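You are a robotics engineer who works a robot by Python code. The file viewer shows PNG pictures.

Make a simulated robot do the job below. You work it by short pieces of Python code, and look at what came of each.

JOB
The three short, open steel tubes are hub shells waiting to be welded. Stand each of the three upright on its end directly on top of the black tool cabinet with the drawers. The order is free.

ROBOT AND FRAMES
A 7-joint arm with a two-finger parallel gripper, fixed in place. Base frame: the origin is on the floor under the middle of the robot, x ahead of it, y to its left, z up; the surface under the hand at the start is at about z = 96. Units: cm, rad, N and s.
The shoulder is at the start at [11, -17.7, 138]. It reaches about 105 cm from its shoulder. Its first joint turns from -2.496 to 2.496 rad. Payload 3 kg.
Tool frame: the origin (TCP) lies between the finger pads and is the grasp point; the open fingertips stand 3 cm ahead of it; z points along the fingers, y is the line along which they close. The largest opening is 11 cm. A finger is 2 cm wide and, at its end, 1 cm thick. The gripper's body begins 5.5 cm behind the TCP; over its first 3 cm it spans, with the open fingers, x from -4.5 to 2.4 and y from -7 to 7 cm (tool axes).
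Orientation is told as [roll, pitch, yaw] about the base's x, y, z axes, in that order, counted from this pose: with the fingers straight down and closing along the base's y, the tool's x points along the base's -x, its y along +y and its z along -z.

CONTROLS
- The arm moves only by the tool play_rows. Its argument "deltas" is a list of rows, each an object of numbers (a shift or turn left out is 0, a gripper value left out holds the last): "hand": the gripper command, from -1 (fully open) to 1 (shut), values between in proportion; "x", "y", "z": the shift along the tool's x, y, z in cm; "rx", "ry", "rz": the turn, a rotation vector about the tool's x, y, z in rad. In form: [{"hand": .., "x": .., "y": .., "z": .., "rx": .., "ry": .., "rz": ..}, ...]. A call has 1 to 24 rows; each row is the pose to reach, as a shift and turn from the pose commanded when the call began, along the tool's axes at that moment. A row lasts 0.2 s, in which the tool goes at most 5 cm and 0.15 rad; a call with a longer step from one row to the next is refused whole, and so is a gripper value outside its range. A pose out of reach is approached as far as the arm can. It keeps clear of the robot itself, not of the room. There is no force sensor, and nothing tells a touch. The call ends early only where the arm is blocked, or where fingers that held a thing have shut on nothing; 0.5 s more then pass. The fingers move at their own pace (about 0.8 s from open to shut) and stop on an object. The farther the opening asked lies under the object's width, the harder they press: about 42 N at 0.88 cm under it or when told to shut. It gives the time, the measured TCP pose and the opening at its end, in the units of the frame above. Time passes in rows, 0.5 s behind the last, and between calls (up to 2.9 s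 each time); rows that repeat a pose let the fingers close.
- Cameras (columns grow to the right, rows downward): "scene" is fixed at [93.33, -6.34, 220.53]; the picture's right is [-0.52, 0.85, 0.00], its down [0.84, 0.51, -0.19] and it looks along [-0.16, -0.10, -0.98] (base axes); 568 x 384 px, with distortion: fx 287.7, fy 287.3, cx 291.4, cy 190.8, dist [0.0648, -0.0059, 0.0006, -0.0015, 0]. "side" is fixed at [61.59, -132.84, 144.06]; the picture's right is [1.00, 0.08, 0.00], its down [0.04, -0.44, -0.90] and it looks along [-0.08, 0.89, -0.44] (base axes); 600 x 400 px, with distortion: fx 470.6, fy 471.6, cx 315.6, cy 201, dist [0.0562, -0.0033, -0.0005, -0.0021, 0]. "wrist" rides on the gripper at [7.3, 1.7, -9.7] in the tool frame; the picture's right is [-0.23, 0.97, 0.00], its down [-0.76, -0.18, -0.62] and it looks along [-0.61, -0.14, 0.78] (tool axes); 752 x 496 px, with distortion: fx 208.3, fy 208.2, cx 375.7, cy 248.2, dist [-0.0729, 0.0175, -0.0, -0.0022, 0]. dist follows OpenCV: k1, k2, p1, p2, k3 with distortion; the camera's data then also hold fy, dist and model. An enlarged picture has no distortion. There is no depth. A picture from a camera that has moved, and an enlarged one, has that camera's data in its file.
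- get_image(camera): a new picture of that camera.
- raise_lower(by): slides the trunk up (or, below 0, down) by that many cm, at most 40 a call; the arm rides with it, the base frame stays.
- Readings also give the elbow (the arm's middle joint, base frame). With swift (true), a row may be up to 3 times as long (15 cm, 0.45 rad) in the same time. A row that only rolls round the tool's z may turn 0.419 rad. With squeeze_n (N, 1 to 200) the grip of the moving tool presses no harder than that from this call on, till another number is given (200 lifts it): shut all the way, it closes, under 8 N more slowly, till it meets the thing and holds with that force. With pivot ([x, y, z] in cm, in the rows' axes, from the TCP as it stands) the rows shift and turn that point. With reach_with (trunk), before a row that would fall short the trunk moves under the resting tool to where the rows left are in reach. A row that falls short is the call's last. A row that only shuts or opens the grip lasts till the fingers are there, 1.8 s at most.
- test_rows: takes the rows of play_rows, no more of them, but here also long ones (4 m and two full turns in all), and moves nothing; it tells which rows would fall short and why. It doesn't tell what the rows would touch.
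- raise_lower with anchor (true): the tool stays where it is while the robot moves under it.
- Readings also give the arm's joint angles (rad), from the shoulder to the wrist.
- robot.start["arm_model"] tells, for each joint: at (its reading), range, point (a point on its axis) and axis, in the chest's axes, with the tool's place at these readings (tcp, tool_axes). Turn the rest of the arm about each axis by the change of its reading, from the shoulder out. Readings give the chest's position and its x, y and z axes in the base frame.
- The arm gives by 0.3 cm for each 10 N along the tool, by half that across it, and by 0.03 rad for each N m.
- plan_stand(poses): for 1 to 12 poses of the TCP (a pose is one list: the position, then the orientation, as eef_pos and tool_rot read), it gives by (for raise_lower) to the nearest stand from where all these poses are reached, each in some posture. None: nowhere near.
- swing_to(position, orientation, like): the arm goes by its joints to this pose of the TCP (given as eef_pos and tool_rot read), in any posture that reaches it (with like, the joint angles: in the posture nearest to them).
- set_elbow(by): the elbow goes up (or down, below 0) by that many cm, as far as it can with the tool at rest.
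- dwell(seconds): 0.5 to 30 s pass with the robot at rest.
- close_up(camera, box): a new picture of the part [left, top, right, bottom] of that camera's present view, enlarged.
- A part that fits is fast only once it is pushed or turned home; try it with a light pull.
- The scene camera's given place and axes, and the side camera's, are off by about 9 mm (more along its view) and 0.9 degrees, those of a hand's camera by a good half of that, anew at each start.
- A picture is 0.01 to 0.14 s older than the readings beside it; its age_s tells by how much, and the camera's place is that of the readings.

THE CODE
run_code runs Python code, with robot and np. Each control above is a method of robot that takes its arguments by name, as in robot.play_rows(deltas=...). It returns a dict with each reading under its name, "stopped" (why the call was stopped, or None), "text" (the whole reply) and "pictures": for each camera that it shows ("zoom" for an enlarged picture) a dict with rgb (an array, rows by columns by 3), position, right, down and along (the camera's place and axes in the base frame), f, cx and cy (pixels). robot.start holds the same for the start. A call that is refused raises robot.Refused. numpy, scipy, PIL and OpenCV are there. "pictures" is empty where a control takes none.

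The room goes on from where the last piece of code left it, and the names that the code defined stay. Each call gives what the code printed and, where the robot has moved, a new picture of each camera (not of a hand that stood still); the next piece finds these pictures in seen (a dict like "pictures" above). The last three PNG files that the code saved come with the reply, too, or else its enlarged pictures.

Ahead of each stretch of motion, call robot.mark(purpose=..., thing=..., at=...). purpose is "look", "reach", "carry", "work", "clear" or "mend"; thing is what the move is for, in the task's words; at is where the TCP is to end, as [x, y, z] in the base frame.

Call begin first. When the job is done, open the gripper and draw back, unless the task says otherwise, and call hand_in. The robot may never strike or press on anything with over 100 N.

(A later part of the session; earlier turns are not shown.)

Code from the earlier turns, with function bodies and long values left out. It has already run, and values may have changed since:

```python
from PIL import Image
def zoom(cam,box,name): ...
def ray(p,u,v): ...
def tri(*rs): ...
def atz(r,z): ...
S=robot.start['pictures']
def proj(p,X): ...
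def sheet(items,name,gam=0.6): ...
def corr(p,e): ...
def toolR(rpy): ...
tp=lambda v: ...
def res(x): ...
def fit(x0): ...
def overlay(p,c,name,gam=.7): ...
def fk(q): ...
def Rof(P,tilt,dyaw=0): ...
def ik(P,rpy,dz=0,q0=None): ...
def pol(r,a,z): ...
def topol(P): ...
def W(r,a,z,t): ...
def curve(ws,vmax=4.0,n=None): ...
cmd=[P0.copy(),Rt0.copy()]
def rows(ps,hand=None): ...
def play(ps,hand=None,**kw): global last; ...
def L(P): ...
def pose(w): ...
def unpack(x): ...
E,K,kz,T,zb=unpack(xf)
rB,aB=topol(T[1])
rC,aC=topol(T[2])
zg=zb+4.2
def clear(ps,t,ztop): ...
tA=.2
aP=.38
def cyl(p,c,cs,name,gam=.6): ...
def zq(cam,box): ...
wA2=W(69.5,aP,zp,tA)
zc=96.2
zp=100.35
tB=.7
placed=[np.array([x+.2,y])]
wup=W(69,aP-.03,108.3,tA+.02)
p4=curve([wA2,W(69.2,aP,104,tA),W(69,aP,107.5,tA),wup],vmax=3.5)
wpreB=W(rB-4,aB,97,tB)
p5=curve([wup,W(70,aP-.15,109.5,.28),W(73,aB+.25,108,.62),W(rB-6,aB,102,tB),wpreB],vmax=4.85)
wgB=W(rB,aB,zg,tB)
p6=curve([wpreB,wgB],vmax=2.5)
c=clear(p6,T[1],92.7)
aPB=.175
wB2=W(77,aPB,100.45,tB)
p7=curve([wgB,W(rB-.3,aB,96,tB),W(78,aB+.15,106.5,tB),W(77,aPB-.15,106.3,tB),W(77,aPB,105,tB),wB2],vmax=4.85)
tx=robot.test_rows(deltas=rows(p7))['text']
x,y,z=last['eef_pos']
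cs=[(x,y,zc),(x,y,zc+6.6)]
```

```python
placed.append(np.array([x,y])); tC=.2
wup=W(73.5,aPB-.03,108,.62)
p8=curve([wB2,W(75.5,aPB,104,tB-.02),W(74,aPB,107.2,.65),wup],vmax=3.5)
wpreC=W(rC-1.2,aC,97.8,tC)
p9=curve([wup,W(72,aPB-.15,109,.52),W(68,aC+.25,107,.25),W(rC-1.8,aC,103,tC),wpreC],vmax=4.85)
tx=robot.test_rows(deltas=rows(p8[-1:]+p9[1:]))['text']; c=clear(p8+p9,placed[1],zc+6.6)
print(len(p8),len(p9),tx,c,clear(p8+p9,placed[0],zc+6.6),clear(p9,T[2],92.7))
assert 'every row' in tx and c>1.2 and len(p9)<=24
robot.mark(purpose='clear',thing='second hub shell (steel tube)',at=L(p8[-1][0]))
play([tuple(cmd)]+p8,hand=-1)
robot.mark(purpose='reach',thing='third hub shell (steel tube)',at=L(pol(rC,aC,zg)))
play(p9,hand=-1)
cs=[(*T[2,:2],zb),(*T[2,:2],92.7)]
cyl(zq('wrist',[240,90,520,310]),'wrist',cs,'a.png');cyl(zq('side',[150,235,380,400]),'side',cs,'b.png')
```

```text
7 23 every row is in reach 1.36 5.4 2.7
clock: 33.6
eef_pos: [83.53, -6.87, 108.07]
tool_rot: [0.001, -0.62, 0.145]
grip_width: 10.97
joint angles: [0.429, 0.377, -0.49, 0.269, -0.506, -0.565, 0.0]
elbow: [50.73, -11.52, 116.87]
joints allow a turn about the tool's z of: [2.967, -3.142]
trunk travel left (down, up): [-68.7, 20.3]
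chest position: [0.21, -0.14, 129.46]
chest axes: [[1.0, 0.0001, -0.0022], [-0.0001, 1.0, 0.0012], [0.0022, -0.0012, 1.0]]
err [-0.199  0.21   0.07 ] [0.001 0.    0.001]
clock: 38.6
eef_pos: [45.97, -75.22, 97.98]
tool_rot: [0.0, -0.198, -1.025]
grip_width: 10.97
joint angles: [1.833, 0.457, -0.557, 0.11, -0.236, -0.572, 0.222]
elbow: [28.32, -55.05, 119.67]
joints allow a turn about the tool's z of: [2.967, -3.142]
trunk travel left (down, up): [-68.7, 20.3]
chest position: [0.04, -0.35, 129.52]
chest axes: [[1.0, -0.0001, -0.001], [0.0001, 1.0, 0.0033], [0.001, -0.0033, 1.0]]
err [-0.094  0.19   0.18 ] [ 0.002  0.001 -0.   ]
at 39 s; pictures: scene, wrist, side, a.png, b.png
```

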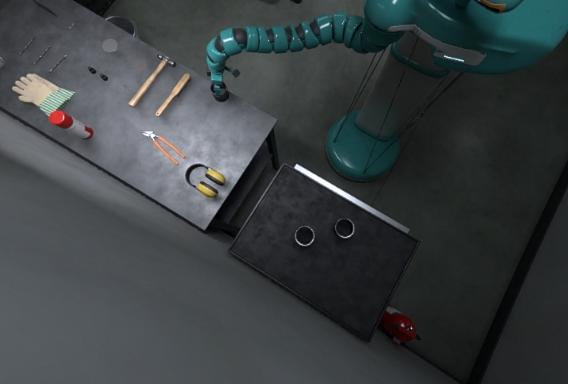

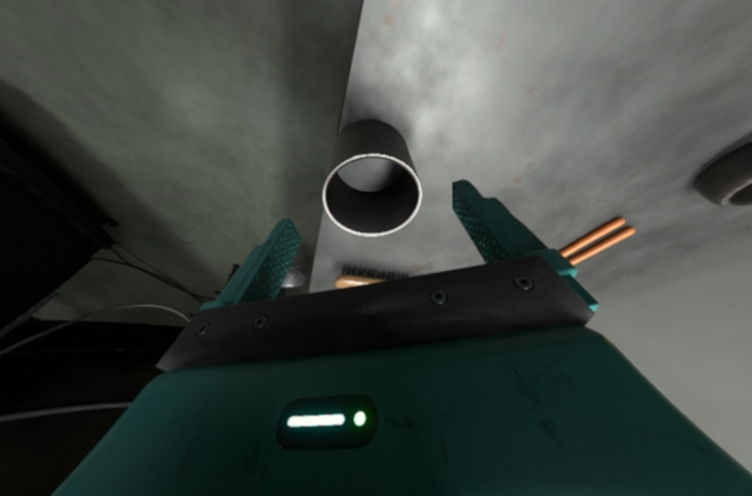

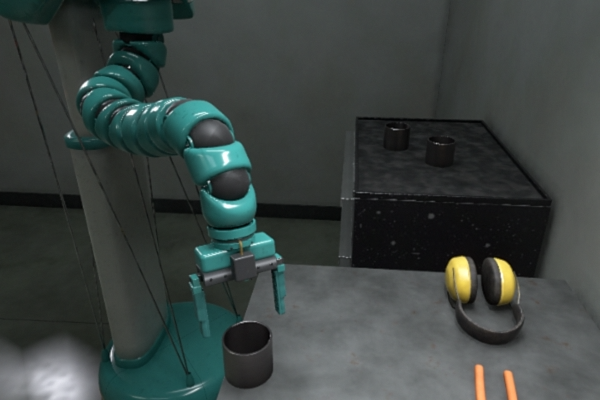

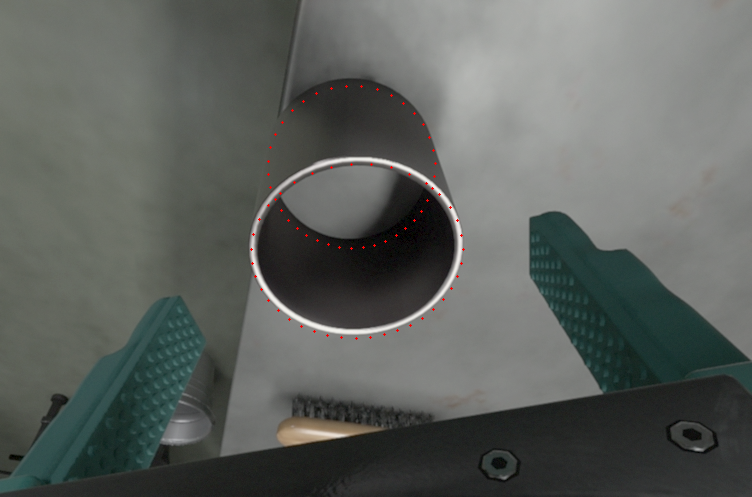

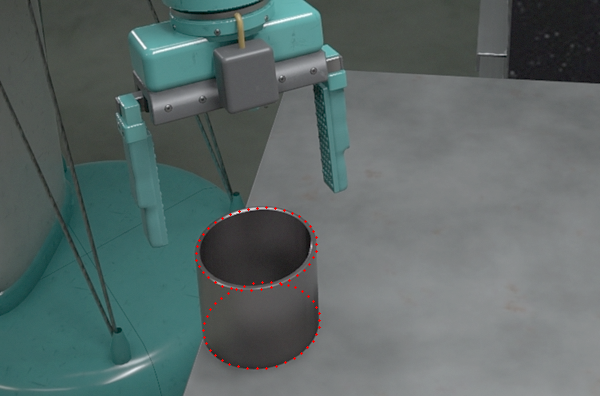

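```python
wgC=W(rC,aC,zg,tC)
p10=curve([wpreC,wgC],vmax=2.5)
tx=robot.test_rows(deltas=rows(p10))['text']; c=clear(p10,T[2],92.7); print(len(p10),tx,c)
assert 'every row' in tx and c>1.2
play(p10,hand=-1)
assert np.linalg.norm(np.array(last['eef_pos'])-cmd[0])<.5
play([tuple(cmd)],hand=1)
gC=(np.array(last['eef_pos']),toolR(last['tool_rot']))
cyl(zq('wrist',[240,110,520,330]),'wrist',cs[:2],'a.png')
rP,aPC=66,0.01
wC2=W(rP,aPC,gC[0][2]+10.0,tC)
p11=curve([wgC,W(rC,aC,96,tC),W(68,aC+.15,106,tC),W(67,aPC-.15,106.5,tC),W(rP,aPC,105.5,tC),wC2],vmax=4.6)
tx=robot.test_rows(deltas=rows(p11))['text'];print(len(p11),tx,clear(p11,placed[1],zc+6.6));print(np.array([p for p,R in p11]).round(1))
```

```text
6 every row is in reach 1.63
clock: 40.4
eef_pos: [46.47, -76.23, 90.43]
tool_rot: [0.0, -0.2, -1.025]
grip_width: 10.97
joint angles: [1.747, 0.454, -0.487, 0.056, -0.222, -0.49, 0.222]
elbow: [29.2, -56.3, 116.03]
joints allow a turn about the tool's z of: [2.967, -3.142]
trunk travel left (down, up): [-68.7, 20.3]
chest position: [0.15, -0.49, 129.45]
chest axes: [[1.0, 0.0, -0.001], [0.0, 1.0, 0.0033], [0.001, -0.0033, 1.0]]
err [-0.217  0.206  0.158] [ 0. -0. -0.]
clock: 42.0
eef_pos: [46.51, -76.19, 90.41]
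tool_rot: [0.0, -0.196, -1.025]
grip_width: 7.79
joint angles: [1.745, 0.454, -0.485, 0.056, -0.22, -0.49, 0.222]
elbow: [29.22, -56.32, 115.97]
joints allow a turn about the tool's z of: [2.967, -3.142]
trunk travel left (down, up): [-68.7, 20.3]
chest position: [0.17, -0.51, 129.45]
chest axes: [[1.0, 0.0, -0.0011], [0.0, 1.0, 0.0035], [0.0011, -0.0035, 1.0]]
err [-0.177  0.246  0.138] [ 0.003  0.002 -0.   ]
23 every row is in reach 6.47
[[ 46.7 -76.4  91.1]
 [ 46.9 -76.3  93. ]
 [ 47.7 -75.7  95.8]
 [ 49.5 -74.4  99.2]
 [ 52.  -72.3 102.2]
 [ 55.1 -69.6 103.8]
 [ 58.2 -66.7 104.8]
 [ 61.1 -63.4 105.4]
 [ 63.9 -60.  105.8]
 [ 66.4 -56.5 106.1]
 [ 68.8 -52.7 106.2]
 [ 70.8 -48.8 106.3]
 [ 72.7 -44.8 106.3]
 [ 74.2 -40.7 106.3]
 [ 75.5 -36.5 106.3]
 [ 76.4 -32.2 106.3]
 [ 77.1 -27.8 106.3]
 [ 77.4 -23.4 106.1]
 [ 77.2 -19.6 105.3]
 [ 77.1 -17.6 103.4]
 [ 77.  -17.1 101.7]
 [ 77.  -17.  100.7]
 [ 77.  -17.  100.4]]
at 42 s; pictures: scene, wrist, side, a.png
```

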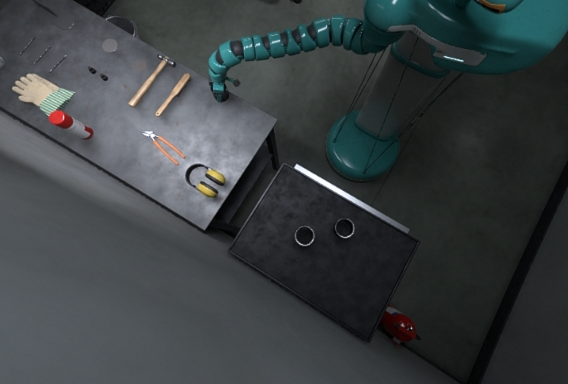

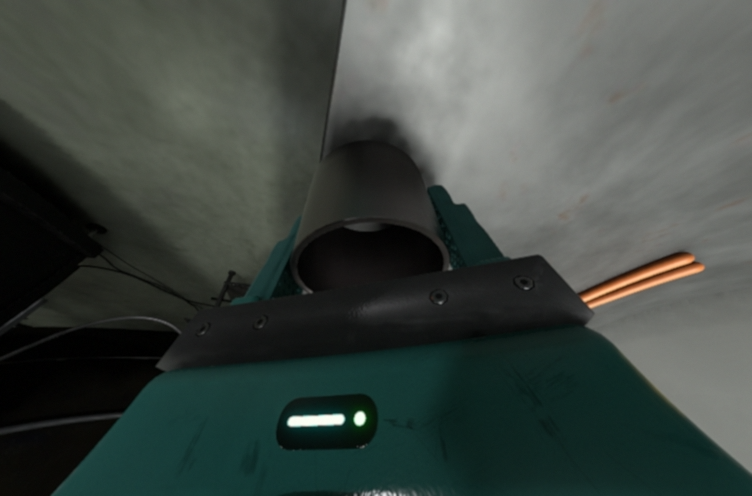

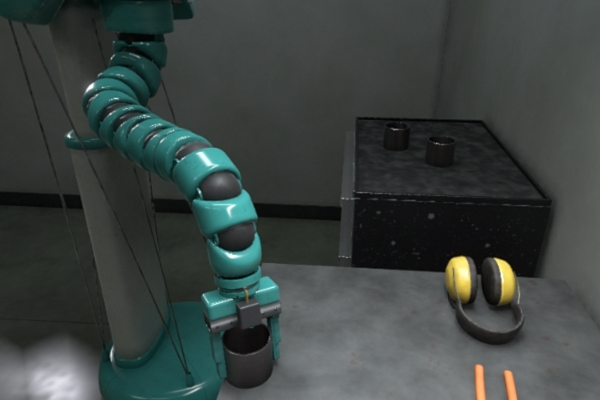

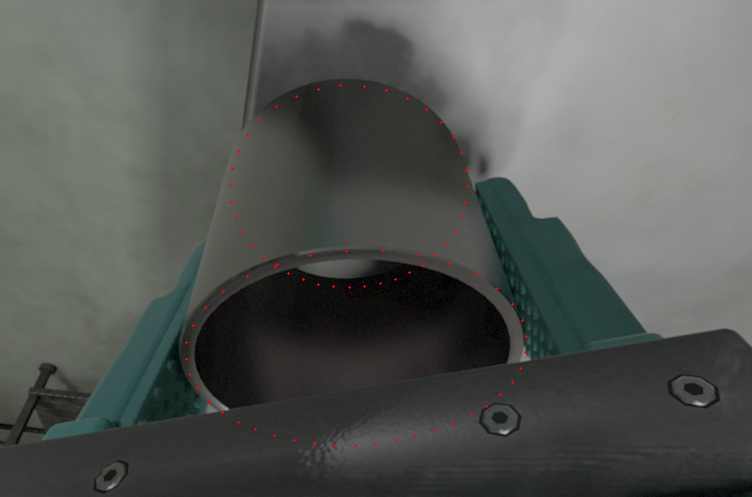

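```python
robot.mark(purpose='carry',thing='third hub shell (steel tube)',at=L(p11[-1][0]))
play(p11,hand=1)
x,y,z=last['eef_pos']; cs=[(x,y,zc),(x,y,zc+6.6)]
cyl(zq('wrist',[240,110,520,330]),'wrist',cs,'a.png');cyl(zq('side',[350,110,480,205]),'side',[],'b.png')
```

```text
clock: 47.1
eef_pos: [76.77, -16.79, 100.49]
tool_rot: [0.001, -0.2, 0.008]
grip_width: 7.79
joint angles: [0.925, 0.545, -0.627, 0.049, -0.007, -0.531, 0.325]
elbow: [51.05, -23.45, 124.18]
joints allow a turn about the tool's z of: [2.967, -3.316]
trunk travel left (down, up): [-68.7, 20.3]
chest position: [0.37, -0.23, 129.6]
chest axes: [[1.0, 0.0, -0.0025], [0.0, 1.0, 0.0018], [0.0025, -0.0018, 1.0]]
err [-0.227  0.25   0.08 ] [ 0.001  0.    -0.002]
at 47 s; pictures: scene, wrist, side, a.png, b.png
```

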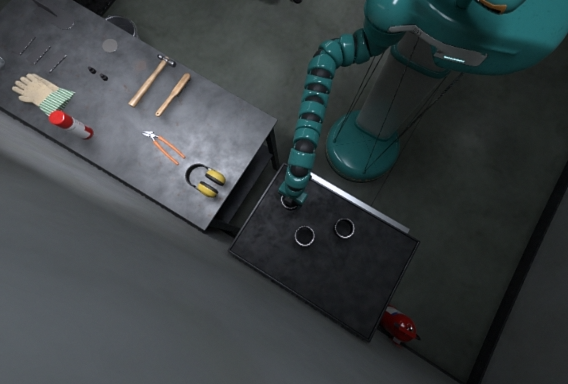

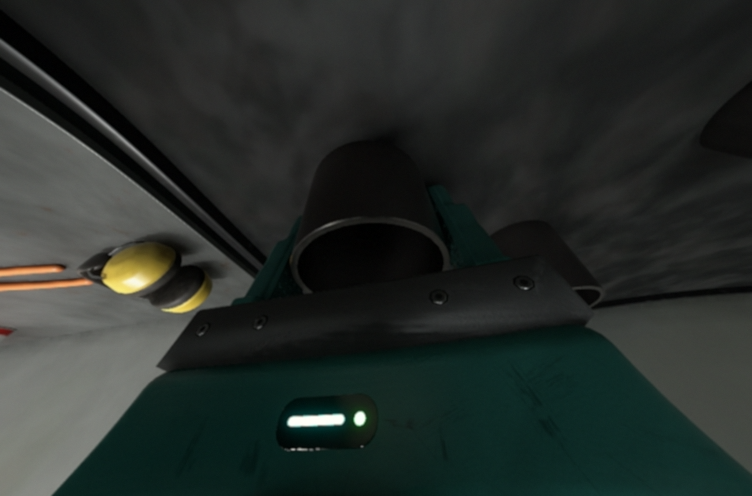

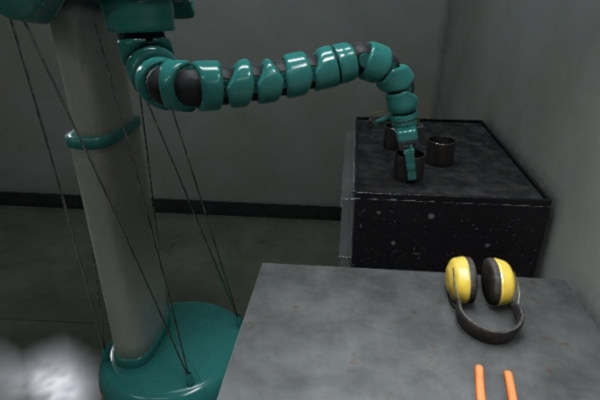

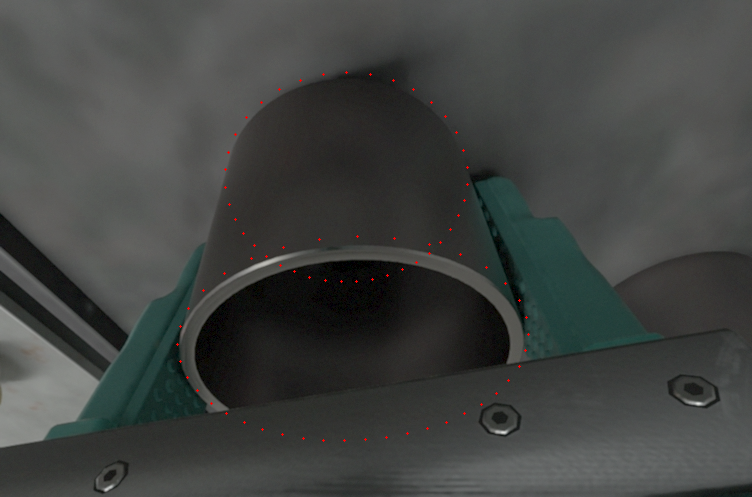

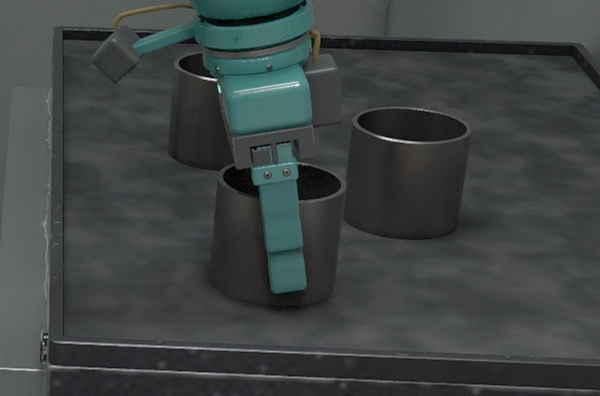

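```python
placed.append(np.array([x,y]))
p12=curve([wC2,W(rP-.3,aPC,108,tC-.03),W(rP-.3,aPC,116,.08)],vmax=4)
tx=robot.test_rows(deltas=rows(p12))['text']; c=clear(p12,placed[2],zc+6.6); print(len(p12),tx,c)
assert 'every row' in tx and c>1.2
robot.mark(purpose='clear',thing='third hub shell (steel tube)',at=L(p12[-1][0]))
play([tuple(cmd)]+p12,hand=-1)
cs=[(*p,z) for p in placed for z in(zc,zc+6.6)]
cyl(zq('side',[350,100,490,205]),'side',cs,'a.png');cyl(zq('scene',[215,150,435,350]),'scene',[],'b.png')
now=robot.get_image(camera='scene')['pictures']['scene']['rgb']
Image.fromarray(np.hstack([S['scene']['rgb'][:240,:290],now[:240,:290]])).resize((1160,480)).save('c.png')
```

```text
8 every row is in reach 1.38
clock: 50.5
eef_pos: [76.49, -16.93, 116.04]
tool_rot: [0.005, -0.081, 0.009]
grip_width: 11.01
joint angles: [0.616, 0.613, -0.4, 0.105, 0.202, -0.696, 0.272]
elbow: [54.28, -22.6, 134.09]
joints allow a turn about the tool's z of: [2.618, -3.142]
trunk travel left (down, up): [-68.7, 20.3]
chest position: [0.35, -0.22, 129.59]
chest axes: [[1.0, 0.0, -0.0023], [0.0, 1.0, 0.0017], [0.0023, -0.0017, 1.0]]
err [-0.207  0.113  0.04 ] [ 0.005 -0.001 -0.001]
at 51 s; pictures: scene, wrist, side, a.png, b.png, c.png
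```

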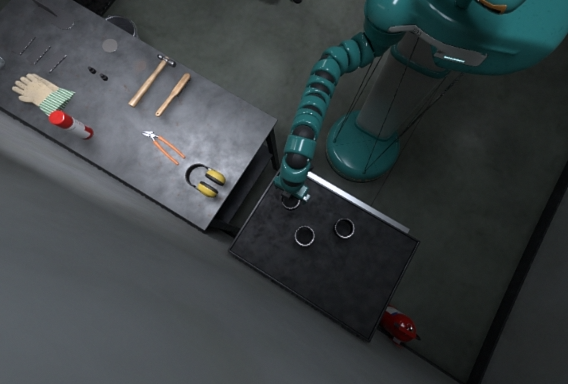

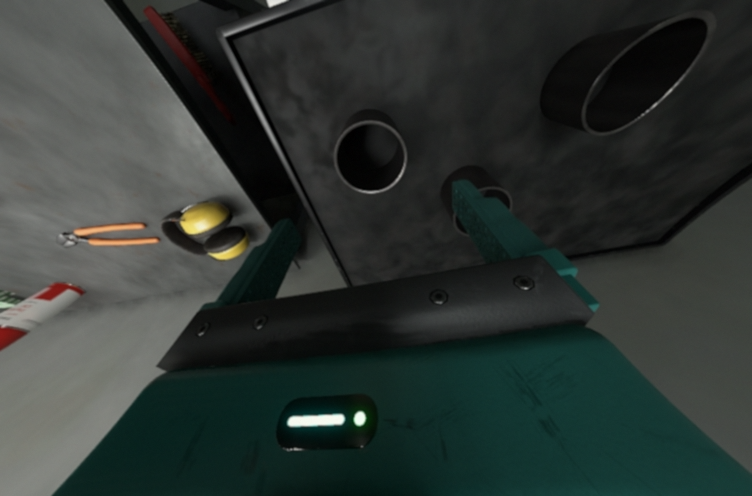

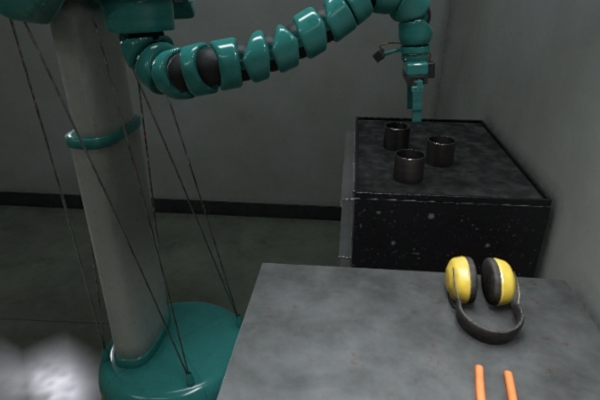

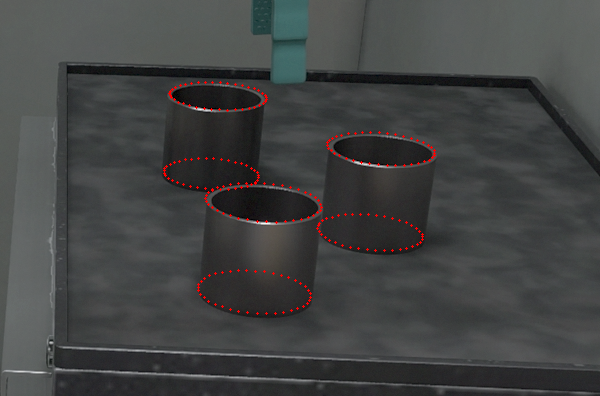

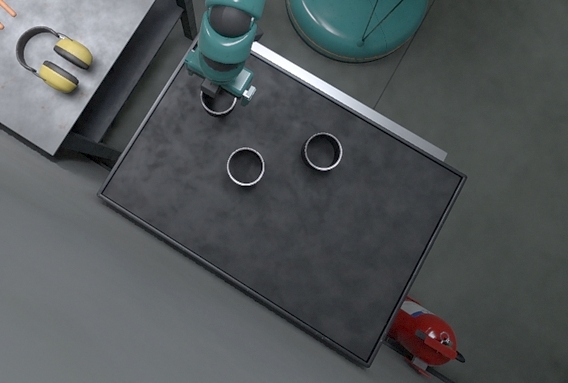

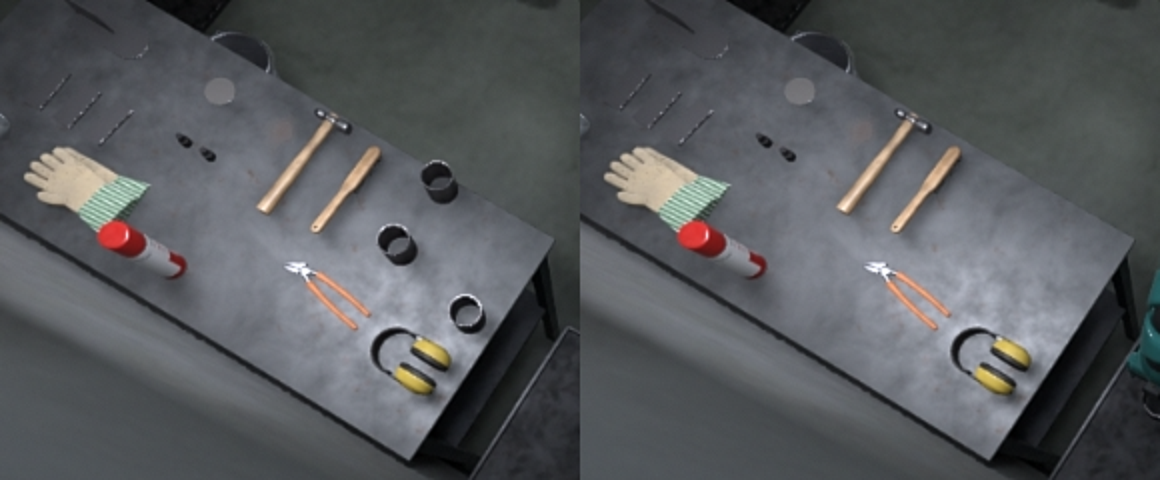

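Request:
hand_in()

```text
Handed in.
```

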